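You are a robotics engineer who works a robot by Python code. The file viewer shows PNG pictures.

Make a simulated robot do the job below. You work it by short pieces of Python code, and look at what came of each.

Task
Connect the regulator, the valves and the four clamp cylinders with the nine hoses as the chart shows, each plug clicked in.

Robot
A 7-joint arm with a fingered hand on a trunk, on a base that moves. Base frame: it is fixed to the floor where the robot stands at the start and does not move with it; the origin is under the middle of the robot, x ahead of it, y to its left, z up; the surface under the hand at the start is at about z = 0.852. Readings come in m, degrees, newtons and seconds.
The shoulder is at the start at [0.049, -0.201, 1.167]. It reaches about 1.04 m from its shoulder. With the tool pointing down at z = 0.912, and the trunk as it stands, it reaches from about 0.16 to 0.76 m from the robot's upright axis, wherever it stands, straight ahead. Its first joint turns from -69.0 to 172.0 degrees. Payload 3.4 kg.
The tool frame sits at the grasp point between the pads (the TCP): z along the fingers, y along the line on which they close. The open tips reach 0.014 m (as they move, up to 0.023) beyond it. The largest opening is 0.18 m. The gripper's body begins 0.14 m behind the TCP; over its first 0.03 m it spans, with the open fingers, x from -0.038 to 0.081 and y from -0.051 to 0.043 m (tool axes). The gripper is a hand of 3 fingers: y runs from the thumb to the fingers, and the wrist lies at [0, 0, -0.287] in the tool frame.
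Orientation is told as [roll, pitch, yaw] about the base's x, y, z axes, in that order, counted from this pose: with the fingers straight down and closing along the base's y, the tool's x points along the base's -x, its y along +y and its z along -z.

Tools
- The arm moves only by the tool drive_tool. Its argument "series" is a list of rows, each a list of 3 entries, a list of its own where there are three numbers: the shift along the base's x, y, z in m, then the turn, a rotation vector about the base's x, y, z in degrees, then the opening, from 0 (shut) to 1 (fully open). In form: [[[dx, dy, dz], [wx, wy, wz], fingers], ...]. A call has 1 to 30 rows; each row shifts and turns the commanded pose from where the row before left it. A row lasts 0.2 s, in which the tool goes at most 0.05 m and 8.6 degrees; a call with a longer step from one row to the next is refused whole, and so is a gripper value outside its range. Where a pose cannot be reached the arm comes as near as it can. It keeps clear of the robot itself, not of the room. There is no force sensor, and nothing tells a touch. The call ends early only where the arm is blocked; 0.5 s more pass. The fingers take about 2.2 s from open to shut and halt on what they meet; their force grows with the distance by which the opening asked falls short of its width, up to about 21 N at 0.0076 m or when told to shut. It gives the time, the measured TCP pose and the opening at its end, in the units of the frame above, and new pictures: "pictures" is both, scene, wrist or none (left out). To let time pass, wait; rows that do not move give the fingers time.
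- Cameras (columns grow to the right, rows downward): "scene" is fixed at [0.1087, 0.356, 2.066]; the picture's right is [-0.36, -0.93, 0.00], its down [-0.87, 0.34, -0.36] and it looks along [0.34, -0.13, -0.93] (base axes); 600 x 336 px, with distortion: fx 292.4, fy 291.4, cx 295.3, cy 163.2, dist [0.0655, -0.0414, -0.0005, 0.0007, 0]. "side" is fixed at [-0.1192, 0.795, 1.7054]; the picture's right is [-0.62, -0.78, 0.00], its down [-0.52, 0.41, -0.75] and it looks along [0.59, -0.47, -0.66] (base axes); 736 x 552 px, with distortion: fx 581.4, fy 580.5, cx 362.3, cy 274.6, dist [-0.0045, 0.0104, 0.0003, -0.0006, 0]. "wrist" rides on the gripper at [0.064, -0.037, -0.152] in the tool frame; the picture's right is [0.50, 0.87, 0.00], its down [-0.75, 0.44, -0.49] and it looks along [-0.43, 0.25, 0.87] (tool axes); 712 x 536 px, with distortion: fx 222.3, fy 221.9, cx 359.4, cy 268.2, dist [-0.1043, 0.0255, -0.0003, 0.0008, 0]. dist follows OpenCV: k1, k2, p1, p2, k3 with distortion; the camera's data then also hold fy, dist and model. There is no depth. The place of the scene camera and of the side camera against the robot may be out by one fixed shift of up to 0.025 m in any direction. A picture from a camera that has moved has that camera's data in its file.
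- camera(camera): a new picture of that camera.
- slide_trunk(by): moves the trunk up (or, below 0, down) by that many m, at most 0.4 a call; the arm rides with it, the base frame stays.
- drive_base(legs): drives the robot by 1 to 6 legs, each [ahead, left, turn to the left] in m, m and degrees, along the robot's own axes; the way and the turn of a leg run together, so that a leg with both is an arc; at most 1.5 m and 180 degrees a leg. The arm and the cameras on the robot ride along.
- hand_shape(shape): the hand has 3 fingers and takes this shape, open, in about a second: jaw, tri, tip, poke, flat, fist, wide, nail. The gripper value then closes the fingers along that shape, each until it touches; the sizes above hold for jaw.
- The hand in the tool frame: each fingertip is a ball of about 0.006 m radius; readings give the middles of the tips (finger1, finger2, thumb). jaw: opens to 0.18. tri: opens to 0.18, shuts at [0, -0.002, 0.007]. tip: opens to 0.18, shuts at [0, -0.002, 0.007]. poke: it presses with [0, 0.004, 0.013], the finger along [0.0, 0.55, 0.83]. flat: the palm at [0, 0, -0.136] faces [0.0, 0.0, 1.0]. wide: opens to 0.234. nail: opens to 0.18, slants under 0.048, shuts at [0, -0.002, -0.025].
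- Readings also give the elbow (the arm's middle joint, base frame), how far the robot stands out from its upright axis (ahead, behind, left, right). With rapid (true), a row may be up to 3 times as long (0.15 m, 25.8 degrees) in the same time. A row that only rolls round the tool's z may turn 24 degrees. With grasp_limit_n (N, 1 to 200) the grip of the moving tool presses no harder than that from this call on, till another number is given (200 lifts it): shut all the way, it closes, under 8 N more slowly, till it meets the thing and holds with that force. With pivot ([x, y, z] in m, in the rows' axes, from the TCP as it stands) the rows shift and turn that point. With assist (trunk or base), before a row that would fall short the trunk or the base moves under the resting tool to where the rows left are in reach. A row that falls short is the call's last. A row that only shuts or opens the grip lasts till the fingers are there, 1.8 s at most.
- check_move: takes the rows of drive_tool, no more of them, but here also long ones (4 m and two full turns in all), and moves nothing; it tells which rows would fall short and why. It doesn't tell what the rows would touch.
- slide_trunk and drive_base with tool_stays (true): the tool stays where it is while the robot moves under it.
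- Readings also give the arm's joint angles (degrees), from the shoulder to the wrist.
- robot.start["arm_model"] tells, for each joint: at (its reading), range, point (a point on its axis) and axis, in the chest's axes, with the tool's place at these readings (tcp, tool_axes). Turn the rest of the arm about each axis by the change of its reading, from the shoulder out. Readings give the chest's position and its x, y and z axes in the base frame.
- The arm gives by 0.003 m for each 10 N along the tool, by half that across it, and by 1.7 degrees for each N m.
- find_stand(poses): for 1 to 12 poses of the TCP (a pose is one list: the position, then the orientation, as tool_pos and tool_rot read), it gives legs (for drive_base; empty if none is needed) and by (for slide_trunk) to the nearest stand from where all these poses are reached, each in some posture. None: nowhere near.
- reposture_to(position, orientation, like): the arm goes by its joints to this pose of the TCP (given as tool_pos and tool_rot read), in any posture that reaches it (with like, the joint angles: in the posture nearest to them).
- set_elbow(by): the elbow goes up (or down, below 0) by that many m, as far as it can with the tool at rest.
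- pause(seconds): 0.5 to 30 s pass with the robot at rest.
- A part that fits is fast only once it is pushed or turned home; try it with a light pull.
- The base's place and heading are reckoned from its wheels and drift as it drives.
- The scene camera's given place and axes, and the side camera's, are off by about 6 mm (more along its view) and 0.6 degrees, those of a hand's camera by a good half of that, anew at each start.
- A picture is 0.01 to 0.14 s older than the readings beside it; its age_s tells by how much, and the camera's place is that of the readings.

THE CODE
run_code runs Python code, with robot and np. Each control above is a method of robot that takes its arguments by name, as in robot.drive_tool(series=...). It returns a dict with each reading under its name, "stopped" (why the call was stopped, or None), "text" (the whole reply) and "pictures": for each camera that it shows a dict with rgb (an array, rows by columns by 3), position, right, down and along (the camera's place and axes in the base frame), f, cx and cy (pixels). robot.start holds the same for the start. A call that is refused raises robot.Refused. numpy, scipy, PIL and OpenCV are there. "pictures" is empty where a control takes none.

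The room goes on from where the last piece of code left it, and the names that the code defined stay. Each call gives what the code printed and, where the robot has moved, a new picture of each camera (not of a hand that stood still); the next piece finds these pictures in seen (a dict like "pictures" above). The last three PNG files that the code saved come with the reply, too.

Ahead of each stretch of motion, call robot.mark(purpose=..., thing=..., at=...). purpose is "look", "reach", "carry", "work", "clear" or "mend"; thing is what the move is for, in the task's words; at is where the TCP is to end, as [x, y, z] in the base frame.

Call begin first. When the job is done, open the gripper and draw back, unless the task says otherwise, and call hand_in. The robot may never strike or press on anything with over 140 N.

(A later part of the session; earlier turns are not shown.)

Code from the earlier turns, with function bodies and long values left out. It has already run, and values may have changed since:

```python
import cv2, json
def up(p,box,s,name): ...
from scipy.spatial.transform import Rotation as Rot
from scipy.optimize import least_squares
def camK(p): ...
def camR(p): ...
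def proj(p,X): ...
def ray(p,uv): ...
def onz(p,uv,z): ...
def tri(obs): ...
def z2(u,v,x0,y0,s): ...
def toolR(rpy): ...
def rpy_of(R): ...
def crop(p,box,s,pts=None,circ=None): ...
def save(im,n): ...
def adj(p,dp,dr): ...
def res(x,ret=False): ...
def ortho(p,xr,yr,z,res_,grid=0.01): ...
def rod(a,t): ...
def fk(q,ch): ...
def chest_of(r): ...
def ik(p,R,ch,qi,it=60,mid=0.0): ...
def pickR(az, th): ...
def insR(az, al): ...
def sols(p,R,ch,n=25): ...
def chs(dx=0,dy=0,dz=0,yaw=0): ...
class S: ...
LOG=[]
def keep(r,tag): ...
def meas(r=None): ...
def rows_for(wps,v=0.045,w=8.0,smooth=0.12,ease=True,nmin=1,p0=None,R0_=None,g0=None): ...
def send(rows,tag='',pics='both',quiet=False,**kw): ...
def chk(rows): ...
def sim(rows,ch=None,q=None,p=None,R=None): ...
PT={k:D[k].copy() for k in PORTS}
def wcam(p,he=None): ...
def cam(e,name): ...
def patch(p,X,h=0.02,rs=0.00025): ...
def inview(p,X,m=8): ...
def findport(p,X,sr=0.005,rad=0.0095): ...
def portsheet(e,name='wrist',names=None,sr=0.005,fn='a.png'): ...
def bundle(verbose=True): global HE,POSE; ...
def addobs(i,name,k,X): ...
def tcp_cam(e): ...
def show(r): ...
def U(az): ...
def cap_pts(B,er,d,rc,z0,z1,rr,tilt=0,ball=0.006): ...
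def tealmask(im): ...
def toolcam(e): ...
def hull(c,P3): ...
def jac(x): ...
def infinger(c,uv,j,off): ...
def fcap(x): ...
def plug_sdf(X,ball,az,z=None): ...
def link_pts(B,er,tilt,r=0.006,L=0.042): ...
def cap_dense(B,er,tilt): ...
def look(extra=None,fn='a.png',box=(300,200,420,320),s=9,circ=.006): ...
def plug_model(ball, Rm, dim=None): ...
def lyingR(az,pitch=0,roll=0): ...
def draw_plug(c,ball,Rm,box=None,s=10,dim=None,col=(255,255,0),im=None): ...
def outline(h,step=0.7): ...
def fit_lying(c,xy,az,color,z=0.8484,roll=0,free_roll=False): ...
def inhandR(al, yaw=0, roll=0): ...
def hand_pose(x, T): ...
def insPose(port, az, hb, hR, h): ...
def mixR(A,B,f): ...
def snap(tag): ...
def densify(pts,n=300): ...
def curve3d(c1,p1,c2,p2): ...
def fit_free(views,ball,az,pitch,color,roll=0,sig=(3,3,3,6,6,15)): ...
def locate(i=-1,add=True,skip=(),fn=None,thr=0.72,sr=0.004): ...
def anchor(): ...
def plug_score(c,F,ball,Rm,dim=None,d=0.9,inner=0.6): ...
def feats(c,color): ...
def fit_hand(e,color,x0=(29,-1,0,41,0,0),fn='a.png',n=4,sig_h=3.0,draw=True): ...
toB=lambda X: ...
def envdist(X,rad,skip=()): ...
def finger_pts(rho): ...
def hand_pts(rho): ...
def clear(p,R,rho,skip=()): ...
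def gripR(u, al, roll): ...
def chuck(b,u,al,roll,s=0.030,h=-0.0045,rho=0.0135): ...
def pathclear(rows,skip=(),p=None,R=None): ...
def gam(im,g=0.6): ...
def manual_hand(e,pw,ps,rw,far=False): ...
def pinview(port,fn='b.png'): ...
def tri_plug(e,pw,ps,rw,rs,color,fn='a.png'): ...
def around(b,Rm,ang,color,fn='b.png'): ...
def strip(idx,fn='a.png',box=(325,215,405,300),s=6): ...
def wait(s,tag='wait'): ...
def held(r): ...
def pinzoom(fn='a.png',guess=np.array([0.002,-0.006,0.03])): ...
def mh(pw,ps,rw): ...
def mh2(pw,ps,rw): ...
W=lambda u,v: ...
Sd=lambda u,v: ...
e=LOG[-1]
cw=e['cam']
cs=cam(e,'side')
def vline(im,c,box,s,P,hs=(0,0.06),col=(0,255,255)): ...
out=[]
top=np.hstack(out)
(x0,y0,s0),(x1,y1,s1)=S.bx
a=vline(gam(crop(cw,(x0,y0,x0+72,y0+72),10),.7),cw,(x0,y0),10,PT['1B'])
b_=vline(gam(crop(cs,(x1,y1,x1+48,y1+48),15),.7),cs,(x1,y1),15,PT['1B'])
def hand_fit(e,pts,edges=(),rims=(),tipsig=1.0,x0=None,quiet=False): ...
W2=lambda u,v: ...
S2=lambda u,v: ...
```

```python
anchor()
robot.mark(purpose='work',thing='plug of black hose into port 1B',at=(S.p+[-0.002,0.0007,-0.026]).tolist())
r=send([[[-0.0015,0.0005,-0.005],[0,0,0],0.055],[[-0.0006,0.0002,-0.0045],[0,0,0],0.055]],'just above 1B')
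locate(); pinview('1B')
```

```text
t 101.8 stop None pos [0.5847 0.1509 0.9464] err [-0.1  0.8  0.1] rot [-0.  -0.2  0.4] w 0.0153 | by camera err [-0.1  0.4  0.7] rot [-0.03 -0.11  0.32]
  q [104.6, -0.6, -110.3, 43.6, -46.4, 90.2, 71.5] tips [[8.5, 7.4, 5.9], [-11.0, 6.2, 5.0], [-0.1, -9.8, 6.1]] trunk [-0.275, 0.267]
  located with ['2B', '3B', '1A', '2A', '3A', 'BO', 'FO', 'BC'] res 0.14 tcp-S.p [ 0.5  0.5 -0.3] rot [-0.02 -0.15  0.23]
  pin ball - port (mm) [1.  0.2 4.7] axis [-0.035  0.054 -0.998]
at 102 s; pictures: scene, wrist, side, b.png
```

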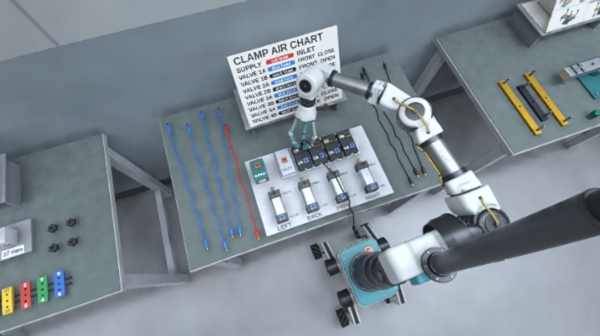

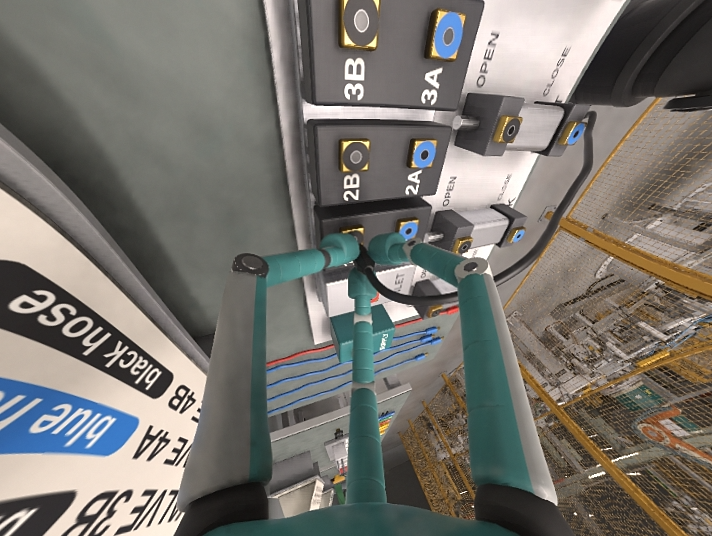

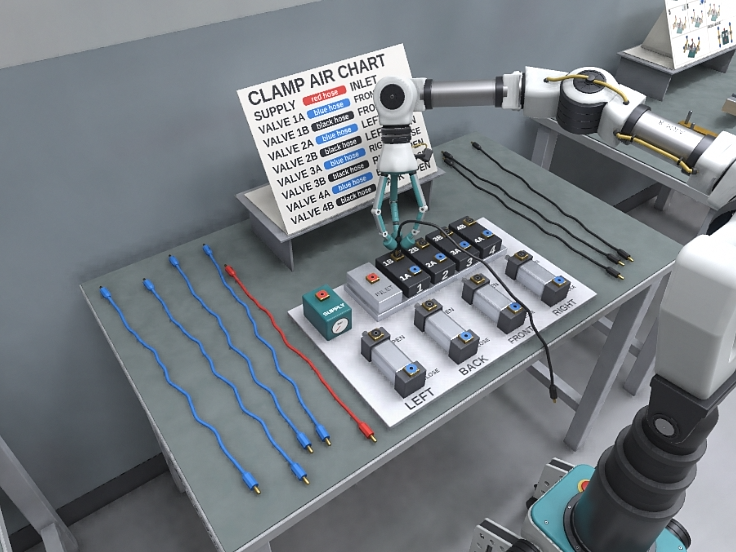

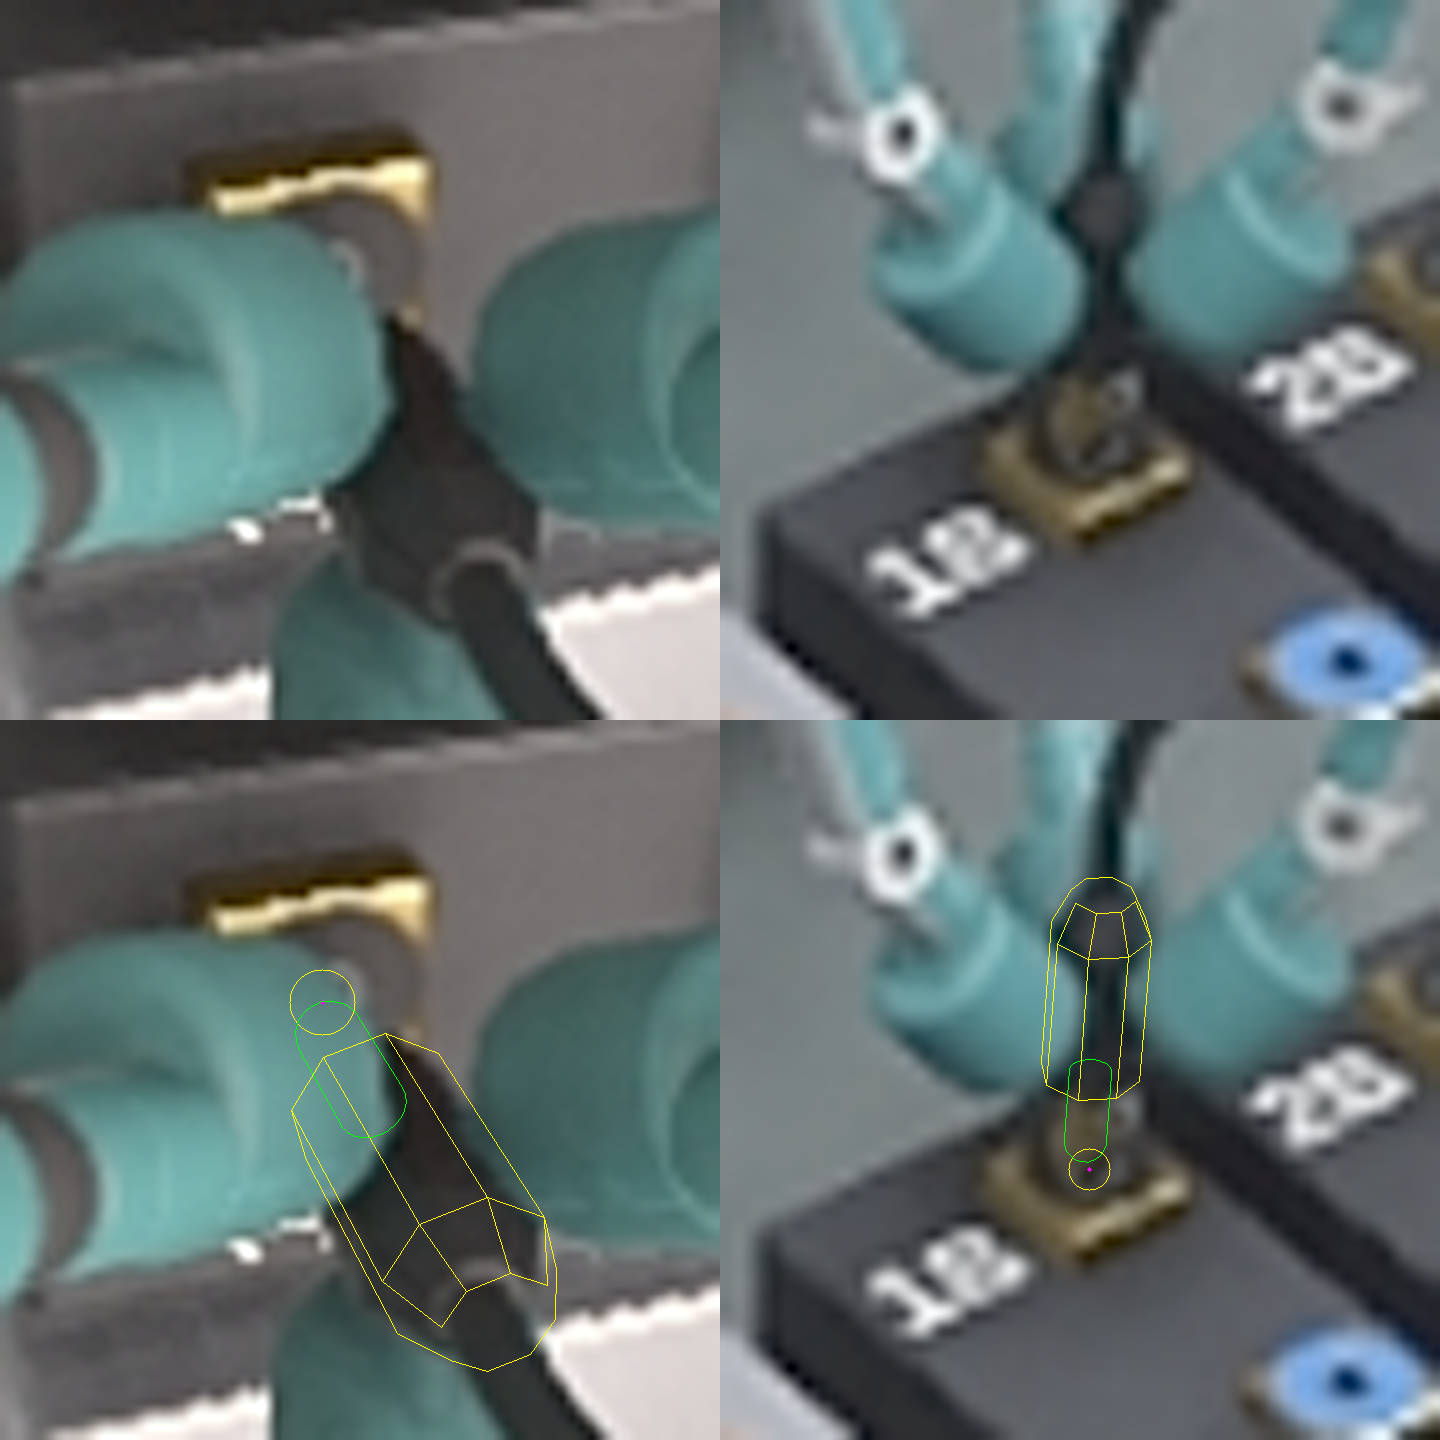

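```python
e=LOG[-1]
hb,hR=hand_fit(e,[('s',0,S2(1074,420),(0.25,0.8)),('s',42,S2(1103,178),(0.3,1.0)),('w',42,W2(483,594),0.6)],
  [('w',W2(325,500),6.87),('w',W2(345,545),6.87)],[('w',W2(392,318),12,6.9),('w',W2(422,337),12,6.9),('w',W2(447,372),12,6.9),('w',W2(536,508),36,6.9),('w',W2(360,575),36,6.9),('w',W2(537,550),36,6.9)])
pinview('1B')
```

```text
hb [-3.3 -6.3 31.1] hu [-0.062 -0.291  0.955] alpha 17.3 sd [0.51 0.64 0.68] res [0.8, 0.2, -0.0, -0.8, -0.9, -0.2, 0.2, 0.7, 0.8, -0.3, 0.8, 0.2, 1.0, 0.1, 0.6, -0.5, -0.1] 
  tips [[-28.7, -10.1, -5.5], [-28.1, 9.4, -4.5], [-23.0, -1.6, 10.7]] radial [11.5 10.4 10.8]
  pin ball - port (mm) [1.2 1.5 4.8] axis [-0.069  0.117 -0.991]
at 102 s; pictures: b.png
```

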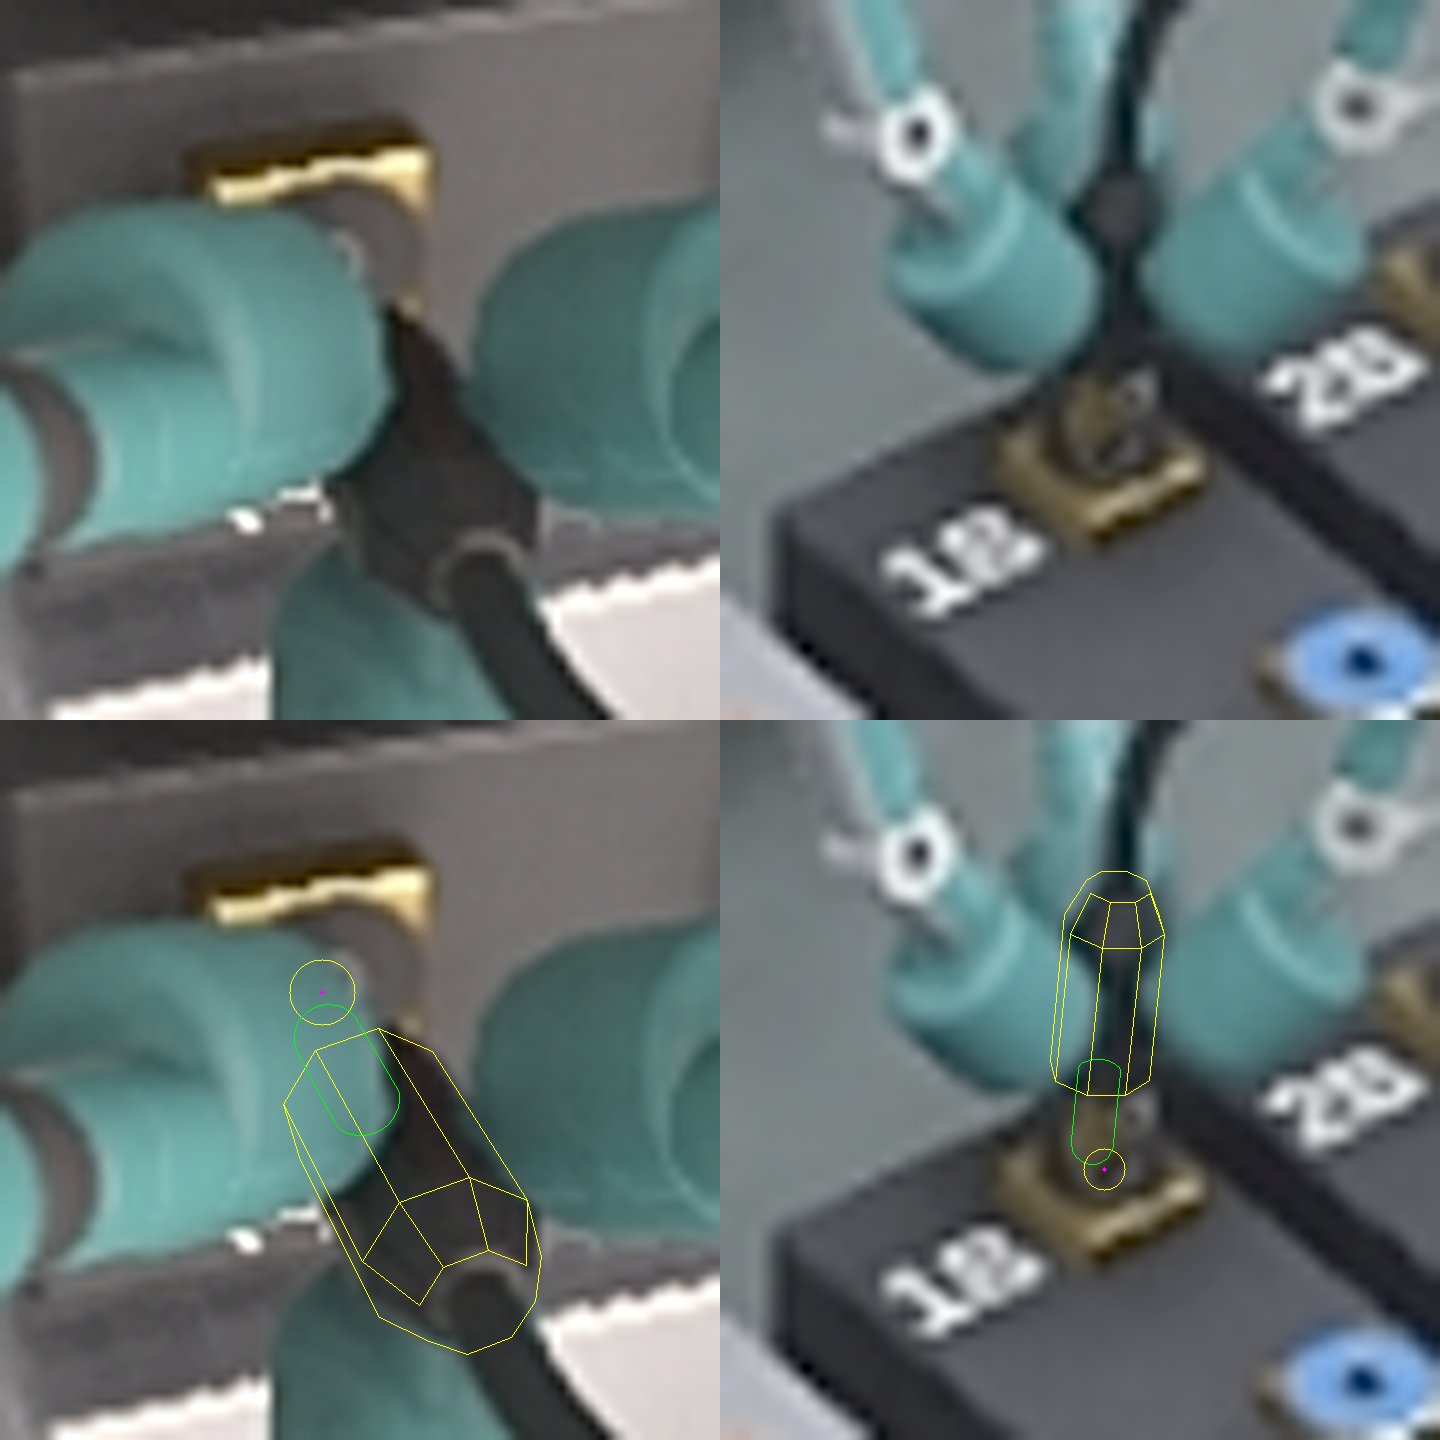

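```python
anchor()
r=send([[[-0.0013,-0.0021,-0.0005],[0,0,0],0.055],[[0,0,-0.0025],[0,0,0],0.055],[[0,0,-0.003],[0,0,0],0.055]],'enter 1B')
locate(); pinview('1B')
```

```text
t 106.9 stop None pos [0.5827 0.1478 0.9422] err [-1.4 -0.7  2.2] rot [-0.1 -0.3  0.3] w 0.0121 | by camera err [-0.1 -0.   3.8] rot [ 0.04 -0.24  0.21]
  q [104.4, 0.0, -110.3, 44.5, -46.6, 89.7, 71.6] tips [[5.3, 8.5, 6.8], [-5.4, 5.1, 5.7], [-0.4, -13.2, 6.8]] trunk [-0.275, 0.267]
  located with ['2B', '3B', '1A', '2A', '3A', 'BO', 'FO', 'BC'] res 0.15 tcp-S.p [ 0.2 -0.7  2.7] rot [ 0.05 -0.23  0.2 ]
  pin ball - port (mm) [ 0.2 -1.2  1.5] axis [-0.068  0.118 -0.991]
at 107 s; pictures: scene, wrist, side, b.png
```

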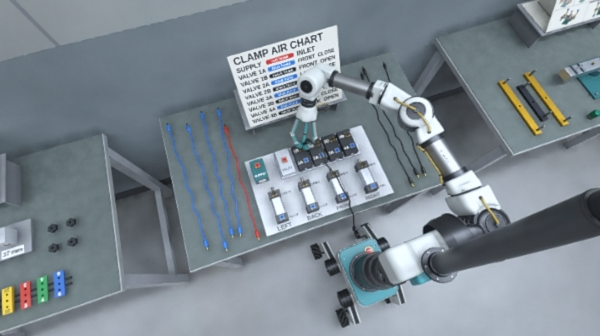

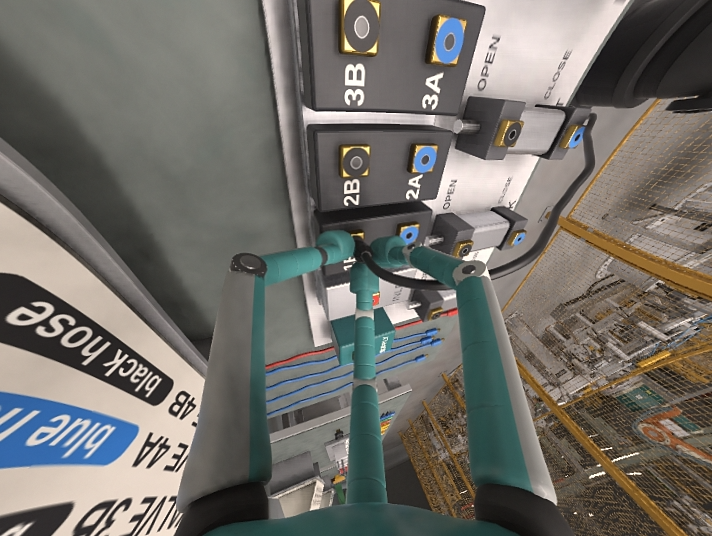

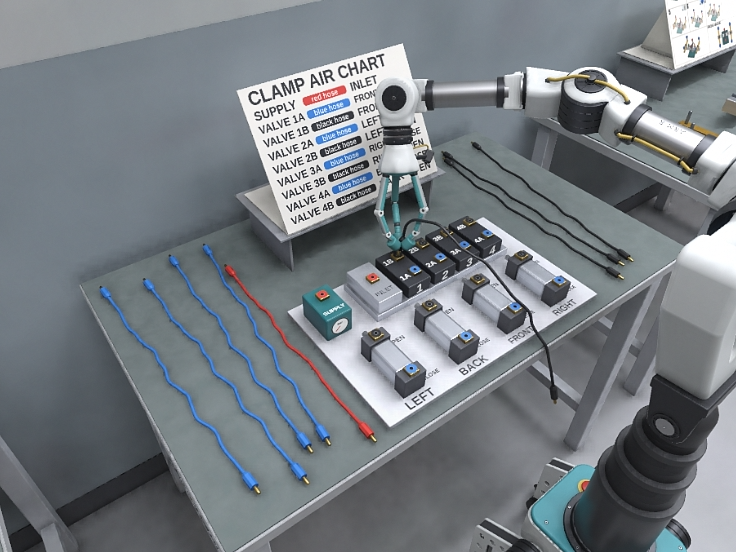

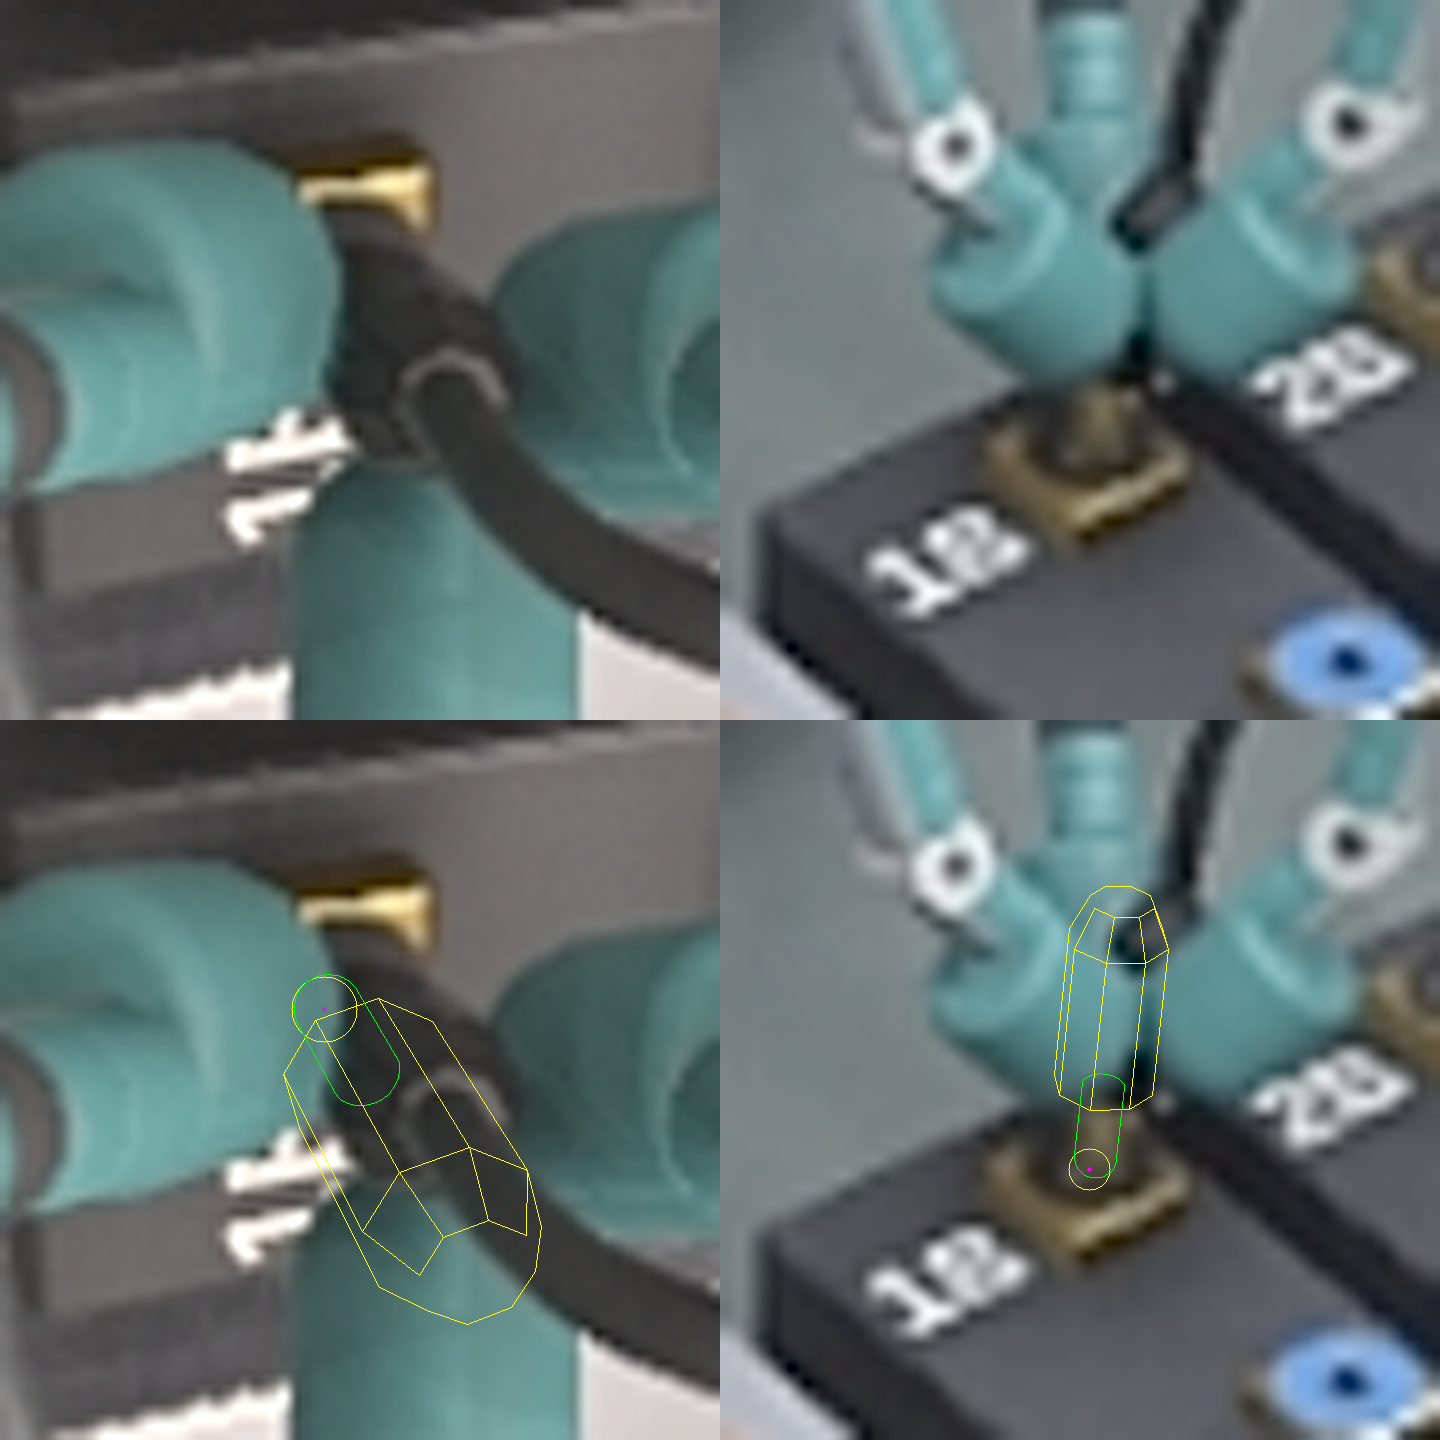

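```python
e=LOG[-1]
hb,hR=hand_fit(e,[('s',0,S2(1093,438),(0.3,0.8)),('s',42,S2(1170,190),(0.4,1.0)),('w',42,W2(452,400),0.6)],
  [],[('w',W2(345,230),12,6.9),('w',W2(420,245),12,6.9),('w',W2(515,385),36,6.9),('w',W2(390,462),36,6.9),('w',W2(328,390),36,6.9)],tipsig=2)
print([ (l['tag'],l['r']['t']) for l in LOG[-4:]])
e2=snap('check'); e2['cam']=e['cam']; e2['tcp']=e['tcp']
pinview('1B')
print({k:(v.get('age_s'),v.get('t')) for k,v in e2['pics'].items()})
```

```text
hb [-3.2 -5.9 33.6] hu [-0.264 -0.097  0.96 ] alpha 16.3 sd [0.77 0.71 0.92] res [0.7, 1.4, 0.6, -0.6, -1.1, 0.0, -0.2, 1.0, -0.1, -0.2, 1.3, -0.0, 0.5, -0.4] 
  tips [[-29.4, -1.1, -11.6], [-27.3, 9.5, -8.4], [-25.8, 4.4, 9.9]] radial [11.6 12.6 10.8]
[('chuck k1', 97.2), ('above 1B', 100.3), ('just above 1B', 101.8), ('enter 1B', 106.9)]
  pin ball - port (mm) [-1.1 -0.5 -0.6] axis [-0.114  0.384 -0.916]
{'side': (0.087, None), 'scene': (0.072, None), 'wrist': (0.035, None)}
at 107 s; pictures: b.png
```

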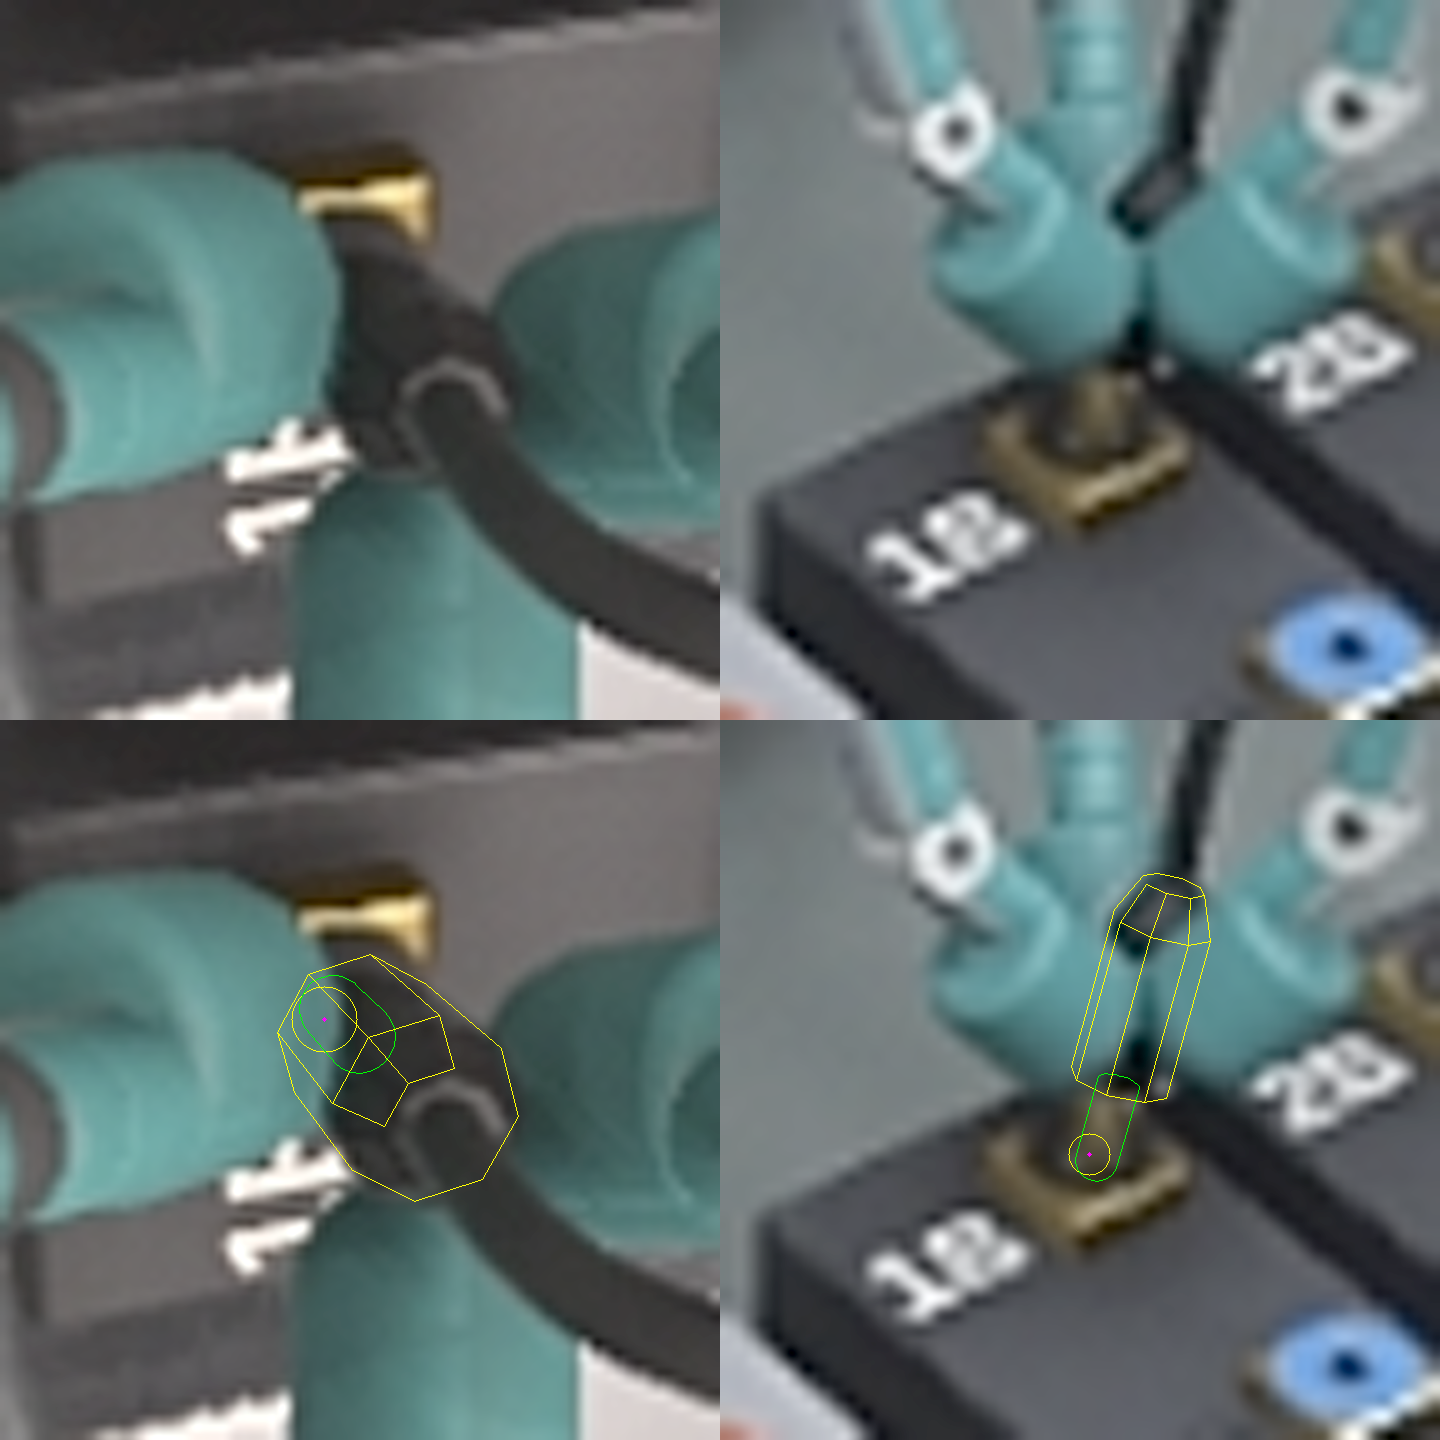

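```python
def avg(name,n=5):
    ims=[robot.camera(camera=name)['pictures'][name]['rgb'].astype(float) for _ in range(n)]; return np.mean(ims,0)
sw=avg('wrist',2); ss=avg('side',3)
def zoomf(im,box,s,g=0.6,interp=cv2.INTER_CUBIC):
    a=cv2.resize(im[box[1]:box[3],box[0]:box[2]].astype(np.float32),None,fx=s,fy=s,interpolation=interp); return (255*(np.clip(a,0,255)/255)**g).astype(np.uint8)
old=[l for l in LOG if l['tag']=='above 1B'][-1]
m=proj(cs,PT['1B'])[0]; print(m); bx=(int(m[0])-10,int(m[1])-16,int(m[0])+12,int(m[1])+8)
A=zoomf(ss,bx,24); B=zoomf(old['pics']['side']['rgb'],bx,24)
for im in (A,B): cv2.circle(im,tuple(int(v) for v in (m+.5-bx[:2])*24-.5),3,(255,0,255),-1)
C=zoomf(sw,(345,232,381,268),16,0.5)
save(np.hstack([C,A,B]),'a.png'); print(bx)
```

```text
[397.1324 254.4481]
(387, 238, 409, 262)
at 107 s; pictures: a.png
```

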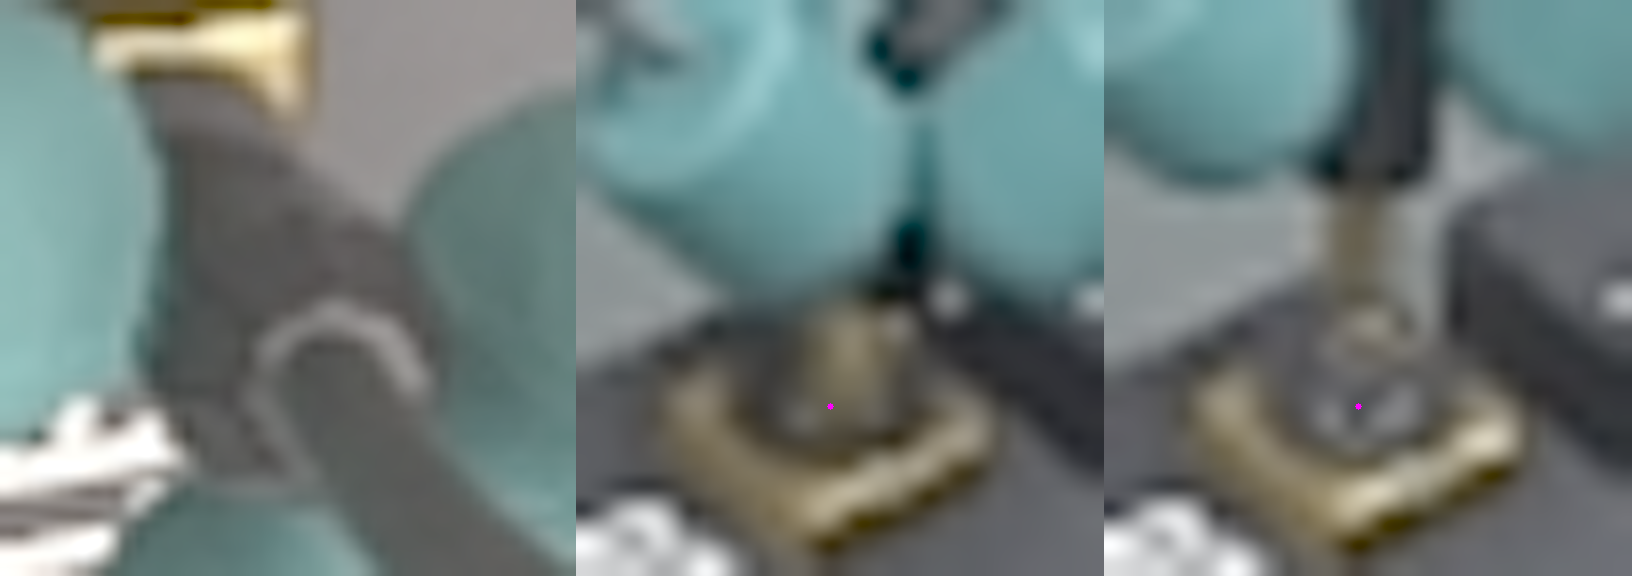

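```python
e=LOG[-1]; cw=e['cam']; p,R=e['tcp']
ball=PT['1B']+[-0.0005,-0.0007,0.002]
d=ray(cw,z2(338,385,345,232,16))[0]; o=cw['position']-ball; bq=o@d; B=cw['position']+d*(-bq-np.sqrt(bq*bq-(o@o-0.042**2))); u=(ball-B)/0.042; print('rear',(B-PT['1B'])*1e3,'u',u,'side px',proj(cs,B),S2(1170,175))
T=np.array(e['r']['fingertips'])@R.T+p; Q=T-ball; print('s',Q@u*1e3,'rad',np.linalg.norm(Q-np.outer(Q@u,u),axis=1)*1e3)
def pivot_rows(P,rv,n,shift=(0,0,0),p=None,g=None):
    p=(S.p if p is None else p).copy(); P=np.array(P,float); rows=[]; dR=Rot.from_rotvec(np.radians(rv)/n); sh=np.array(shift)/n
    for i in range(n):
        p2=P+dR.apply(p-P)+sh; P=P+sh; rows.append([(p2-p).tolist(),(np.array(rv)/n).tolist(),S.g if g is None else g]); p=p2
    return rows
def upright(u):
    ax=np.cross(u,[0,0,-1.]); return np.degrees(ax/np.linalg.norm(ax)*np.arcsin(np.linalg.norm(ax)))
rv=upright(u); print(rv)
for f,yaw in ((1,0),(0.85,0),(1,-20),(0.9,-25)):
    rv2=np.degrees((Rot.from_euler('z',yaw,degrees=True)*Rot.from_rotvec(np.radians(rv*f))).as_rotvec())
    sim(pivot_rows(ball,rv2,6,p=p))
```

```text
rear [  4.1674 -18.2247  39.8827] u [-0.1111  0.4173 -0.902 ] side px [[403.2413 235.4037]] (402.53333333333336, 237.2)
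s [-26.6692 -24.3146 -23.3215] rad [11.8574 12.7138 10.6099]
[-24.72    -6.5837  -0.    ]
sim n 6 q [ 106.  -21. -121.   22.  -54.  105.   75.] worst 0.0001 margin 2 elbow [ 0.4  -0.04  1.21]
sim n 6 q [ 106.  -17. -119.   27.  -53.  102.   75.] worst 0.0001 margin 6 elbow [ 0.41 -0.06  1.22]
sim n 6 q [ 105.  -18. -121.   23.  -50.  103.   93.] worst 0.0002 margin 5 elbow [ 0.41 -0.06  1.21]
sim n 6 q [ 106.  -13. -118.   31.  -49.   98.  100.] worst 0.0001 margin 10 elbow [ 0.41 -0.09  1.22]
at 107 s; pictures: none, as the robot has not moved
```

```python
rows=pivot_rows(ball,rv*0.78,5,shift=(-0.0005,0.0022,0.0005),p=p)
o=robot.check_move(series=rows); print(o['text'][:300])
anchor()
robot.mark(purpose='work',thing='plug of black hose into port 1B',at=(S.p+np.sum([x[0] for x in rows],0)).tolist())
r=send(rows,'erect 1B')
locate(); 
hR=np.c_[R.T@u,hR[:,1],hR[:,2]]; t=np.array([0,-1.,0]); t-=hR[:,0]*(t@hR[:,0]); t/=np.linalg.norm(t); hR=np.c_[hR[:,0],np.cross(t,hR[:,0]),t]; hb=R.T@(ball-p)
pinview('1B')
```

```text
every row is in reach
fingertips at the last pose, as now bent (base frame): [[0.568, 0.161, 0.939], [0.576, 0.168, 0.937], [0.587, 0.153, 0.933]]
t 108.6 stop None pos [0.5798 0.1599 0.9416] err [-1.2 -0.6 -2.5] rot [ 0.1 -0.   0.3] w 0.0118 | by camera err [ 0.6  0.7 -1.9] rot [ 0.21 -0.   -0.07]
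  q [107.4, -15.2, -118.5, 30.5, -51.5, 100.0, 76.2] tips [[6.1, 7.8, 6.7], [-4.7, 5.0, 5.5], [-0.4, -13.2, 6.8]] trunk [-0.275, 0.267]
  located with ['INL', '2B', '3B', '2A', '3A', 'FO', 'LC', 'BC'] res 0.19 tcp-S.p [-0.2  0.3 -2.2] rot [ 0.17  0.03 -0.04]
  pin ball - port (mm) [-1.4  1.9  0.3] axis [-0.028  0.097 -0.995]
at 109 s; pictures: scene, wrist, side, b.png
```

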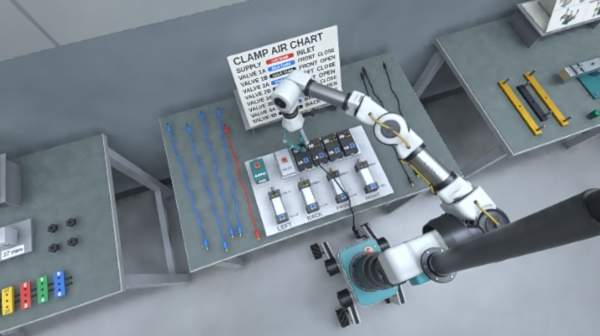

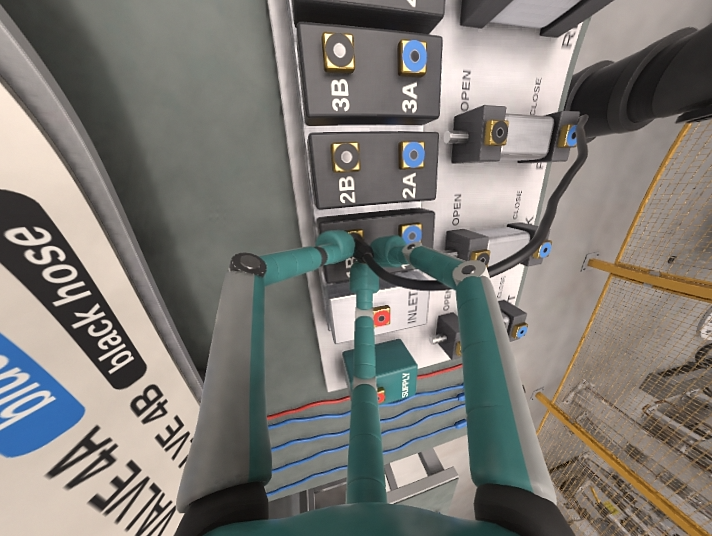

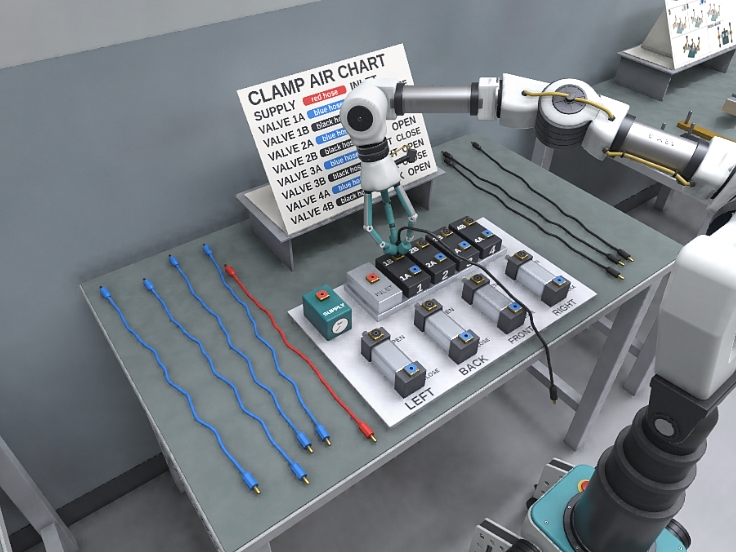

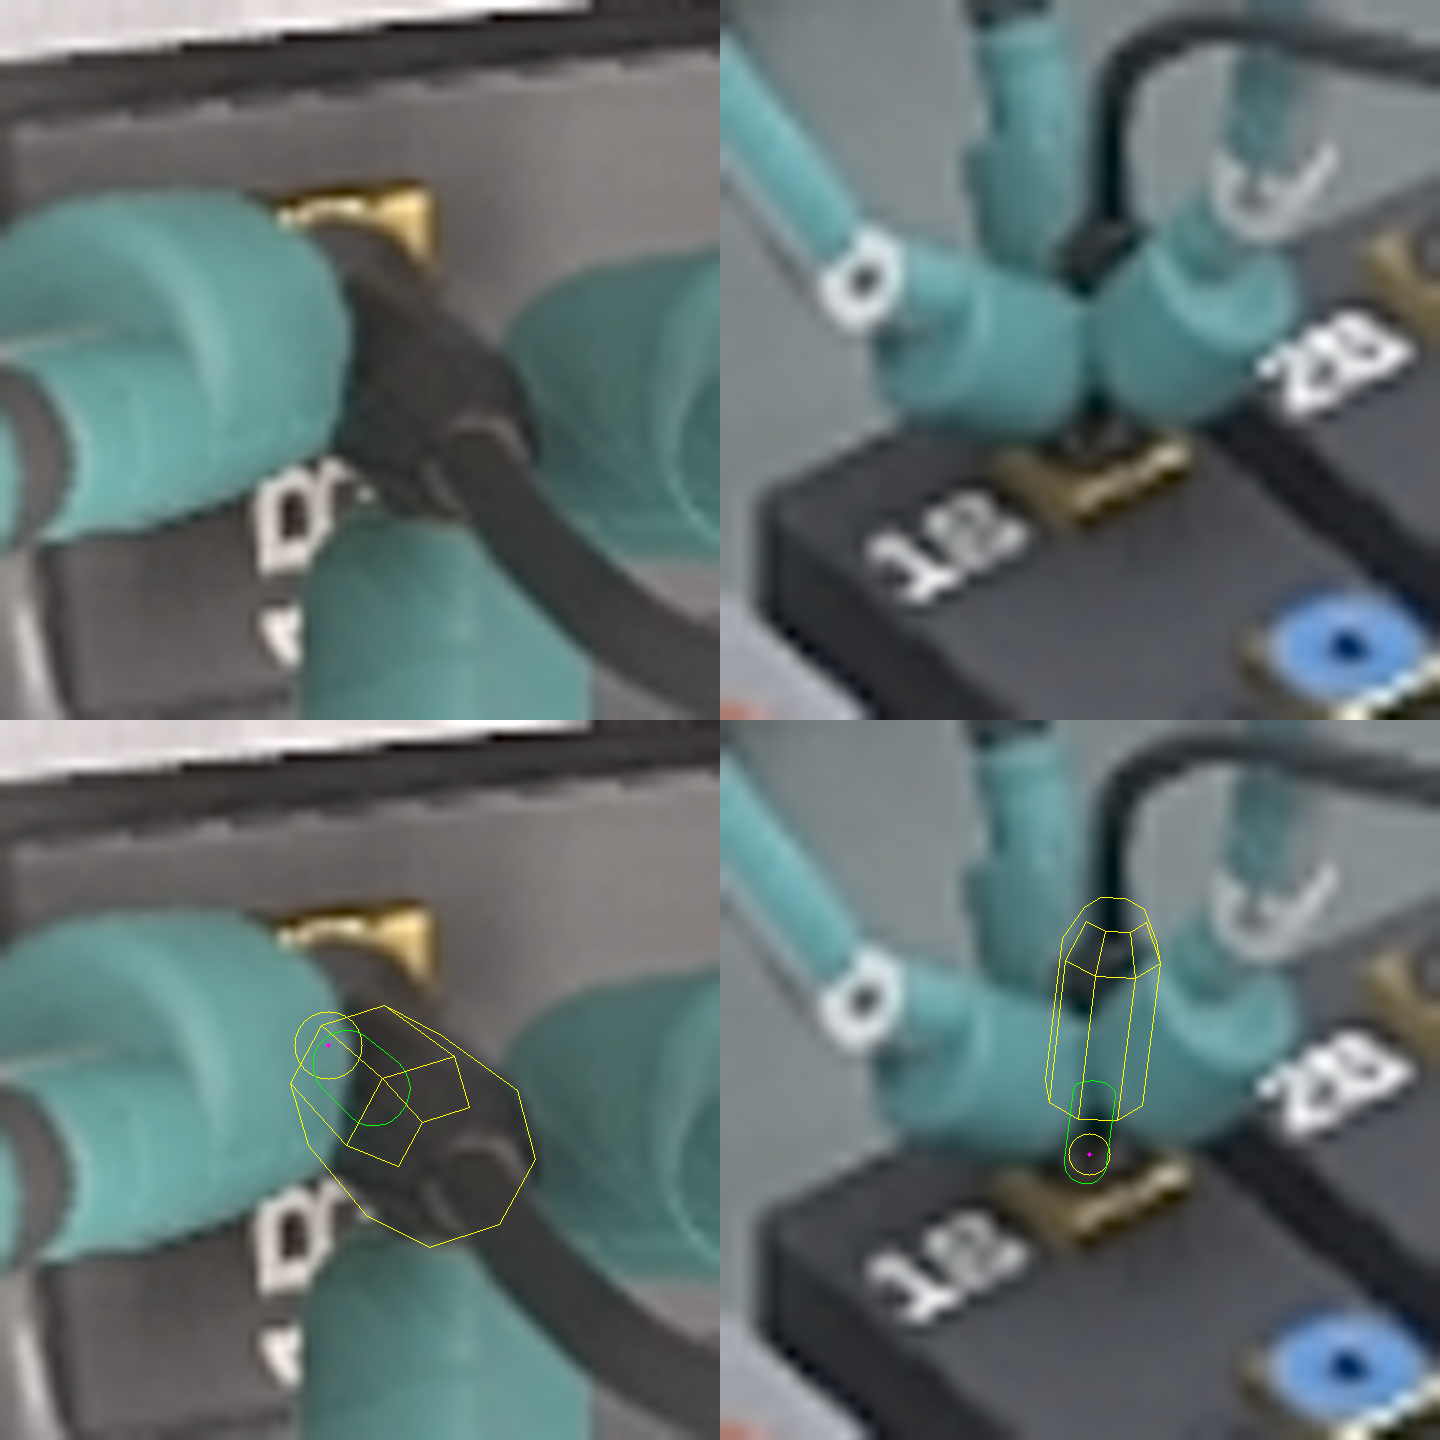

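```python
e=LOG[-1]; cw=e['cam']; p,R=e['tcp']
B,rr=tri([(cw,W2(476,474)),(cs,S2(1108,225))]); print('rear-port',(B-PT['1B'])*1e3,rr)
T=np.array(e['r']['fingertips'])@R.T+p; print('tips-port',((T-PT['1B'])*1e3).round(1))
ss=avg('side',2); A=zoomf(ss,(bx[0]-4,bx[1]-8,bx[2]+4,bx[3]),22); cv2.circle(A,tuple(int(v) for v in (m+.5-[bx[0]-4,bx[1]-8])*22-.5),3,(255,0,255),-1)
A=vline(A,cs,(bx[0]-4,bx[1]-8),22,PT['1B'])
C=zoomf(avg('wrist',1),(340,229,384,273),16,0.5); C=vline(C,cw,(340,229),16,PT['1B'])
save(np.hstack([C,A]),'a.png')
```

```text
rear-port [-1.9734  0.7446 39.3003] [array([ 0.1, -0.2]), array([-0.1, -0. ])]
tips-port [[-10.6   4.3  27.9]
 [ -2.2  11.5  26.1]
 [  9.6  -2.6  23. ]]
at 109 s; pictures: a.png
```

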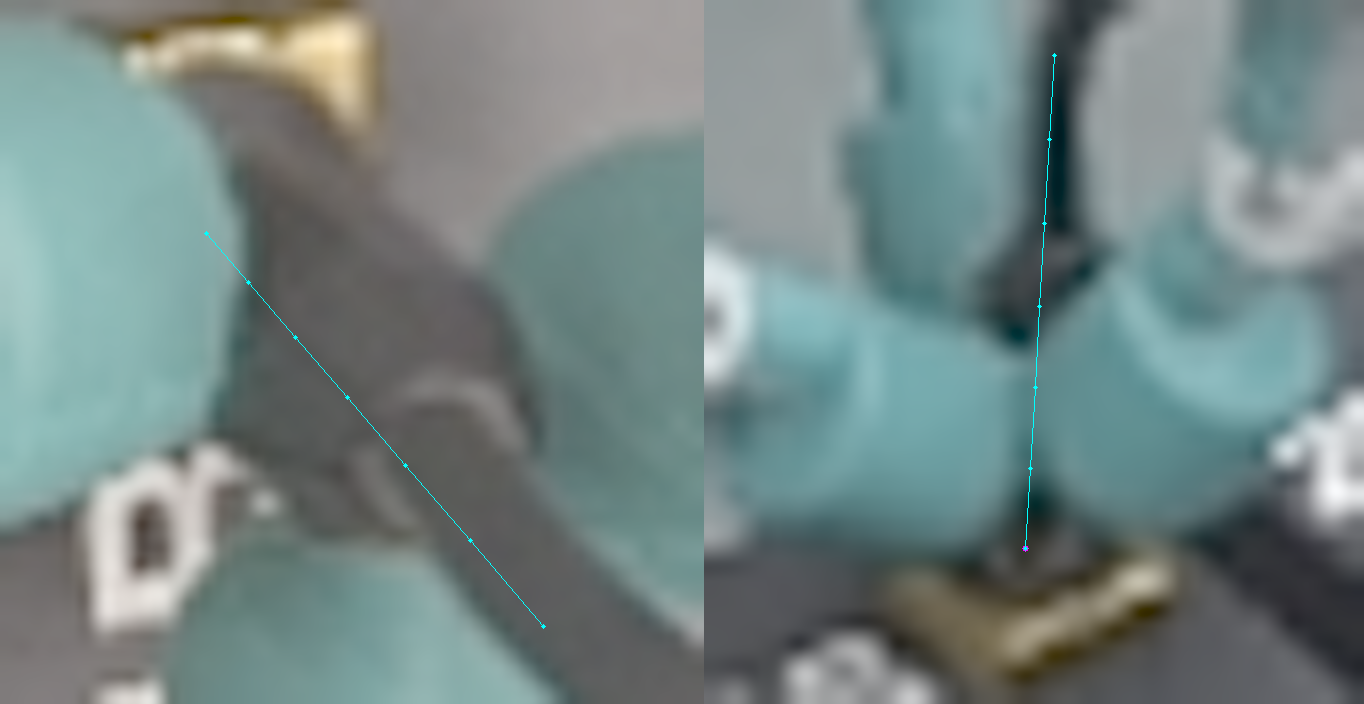

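```python
anchor()
r=send([[[0.0007,-0.0003,-0.003],[0,0,0],0.055],[[0.0003,0,-0.0035],[0,0,0],0.055],[[0,0,-0.0035],[0,0,0],0.055]],'push 1B')
locate()
def portzoom(port,fn='a.png'):
    e=LOG[-1]; out=[]; S.bx=[]
    for c,hw,s_ in ((e['cam'],30,12),(cam(e,'side'),20,18)):
        m=proj(c,PT[port]+[0,0,0.022])[0].astype(int); b_=(int(m[0]-hw),int(m[1]-hw),int(m[0]+hw),int(m[1]+hw)); S.bx.append((b_[0],b_[1],s_))
        out.append(vline(zoomf(c['rgb'],b_,s_,0.65),c,b_,s_,PT[port]))
    save(np.hstack(out),fn); p,R=e['tcp']; print('  tips-port',((np.array(e['r']['fingertips'])@R.T+p-PT[port])*1e3).round(1).tolist())
def rear(port,pw,ps):
    e=LOG[-1]; B,rr=tri([(e['cam'],W2(*pw)),(cam(e,'side'),S2(*ps))]); print('  rear-port',((B-PT[port])*1e3).round(1),np.round(rr,1).tolist()); return B
portzoom('1B')
```

```text
t 109.7 stop None pos [0.5795 0.1612 0.937 ] err [-2.2  0.6  5.1] rot [ 0.2 -0.1  0.3] w 0.0111 | by camera err [-0.5  1.   5.4] rot [ 0.23 -0.12 -0.02]
  q [106.8, -15.4, -118.6, 30.2, -51.8, 99.6, 76.0] tips [[5.7, 8.0, 7.2], [-4.7, 5.0, 5.5], [-0.4, -13.2, 6.8]] trunk [-0.275, 0.267]
  located with ['INL', '2B', '3B', '2A', '3A', 'FO', 'LC', 'BC'] res 0.17 tcp-S.p [-0.7  0.6  4.6] rot [ 0.2 -0.1 -0. ]
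  tips-port [[-10.4, 5.0, 21.9], [-1.9, 11.9, 20.7], [10.0, -2.3, 17.6]]
at 110 s; pictures: scene, wrist, side, a.png
```

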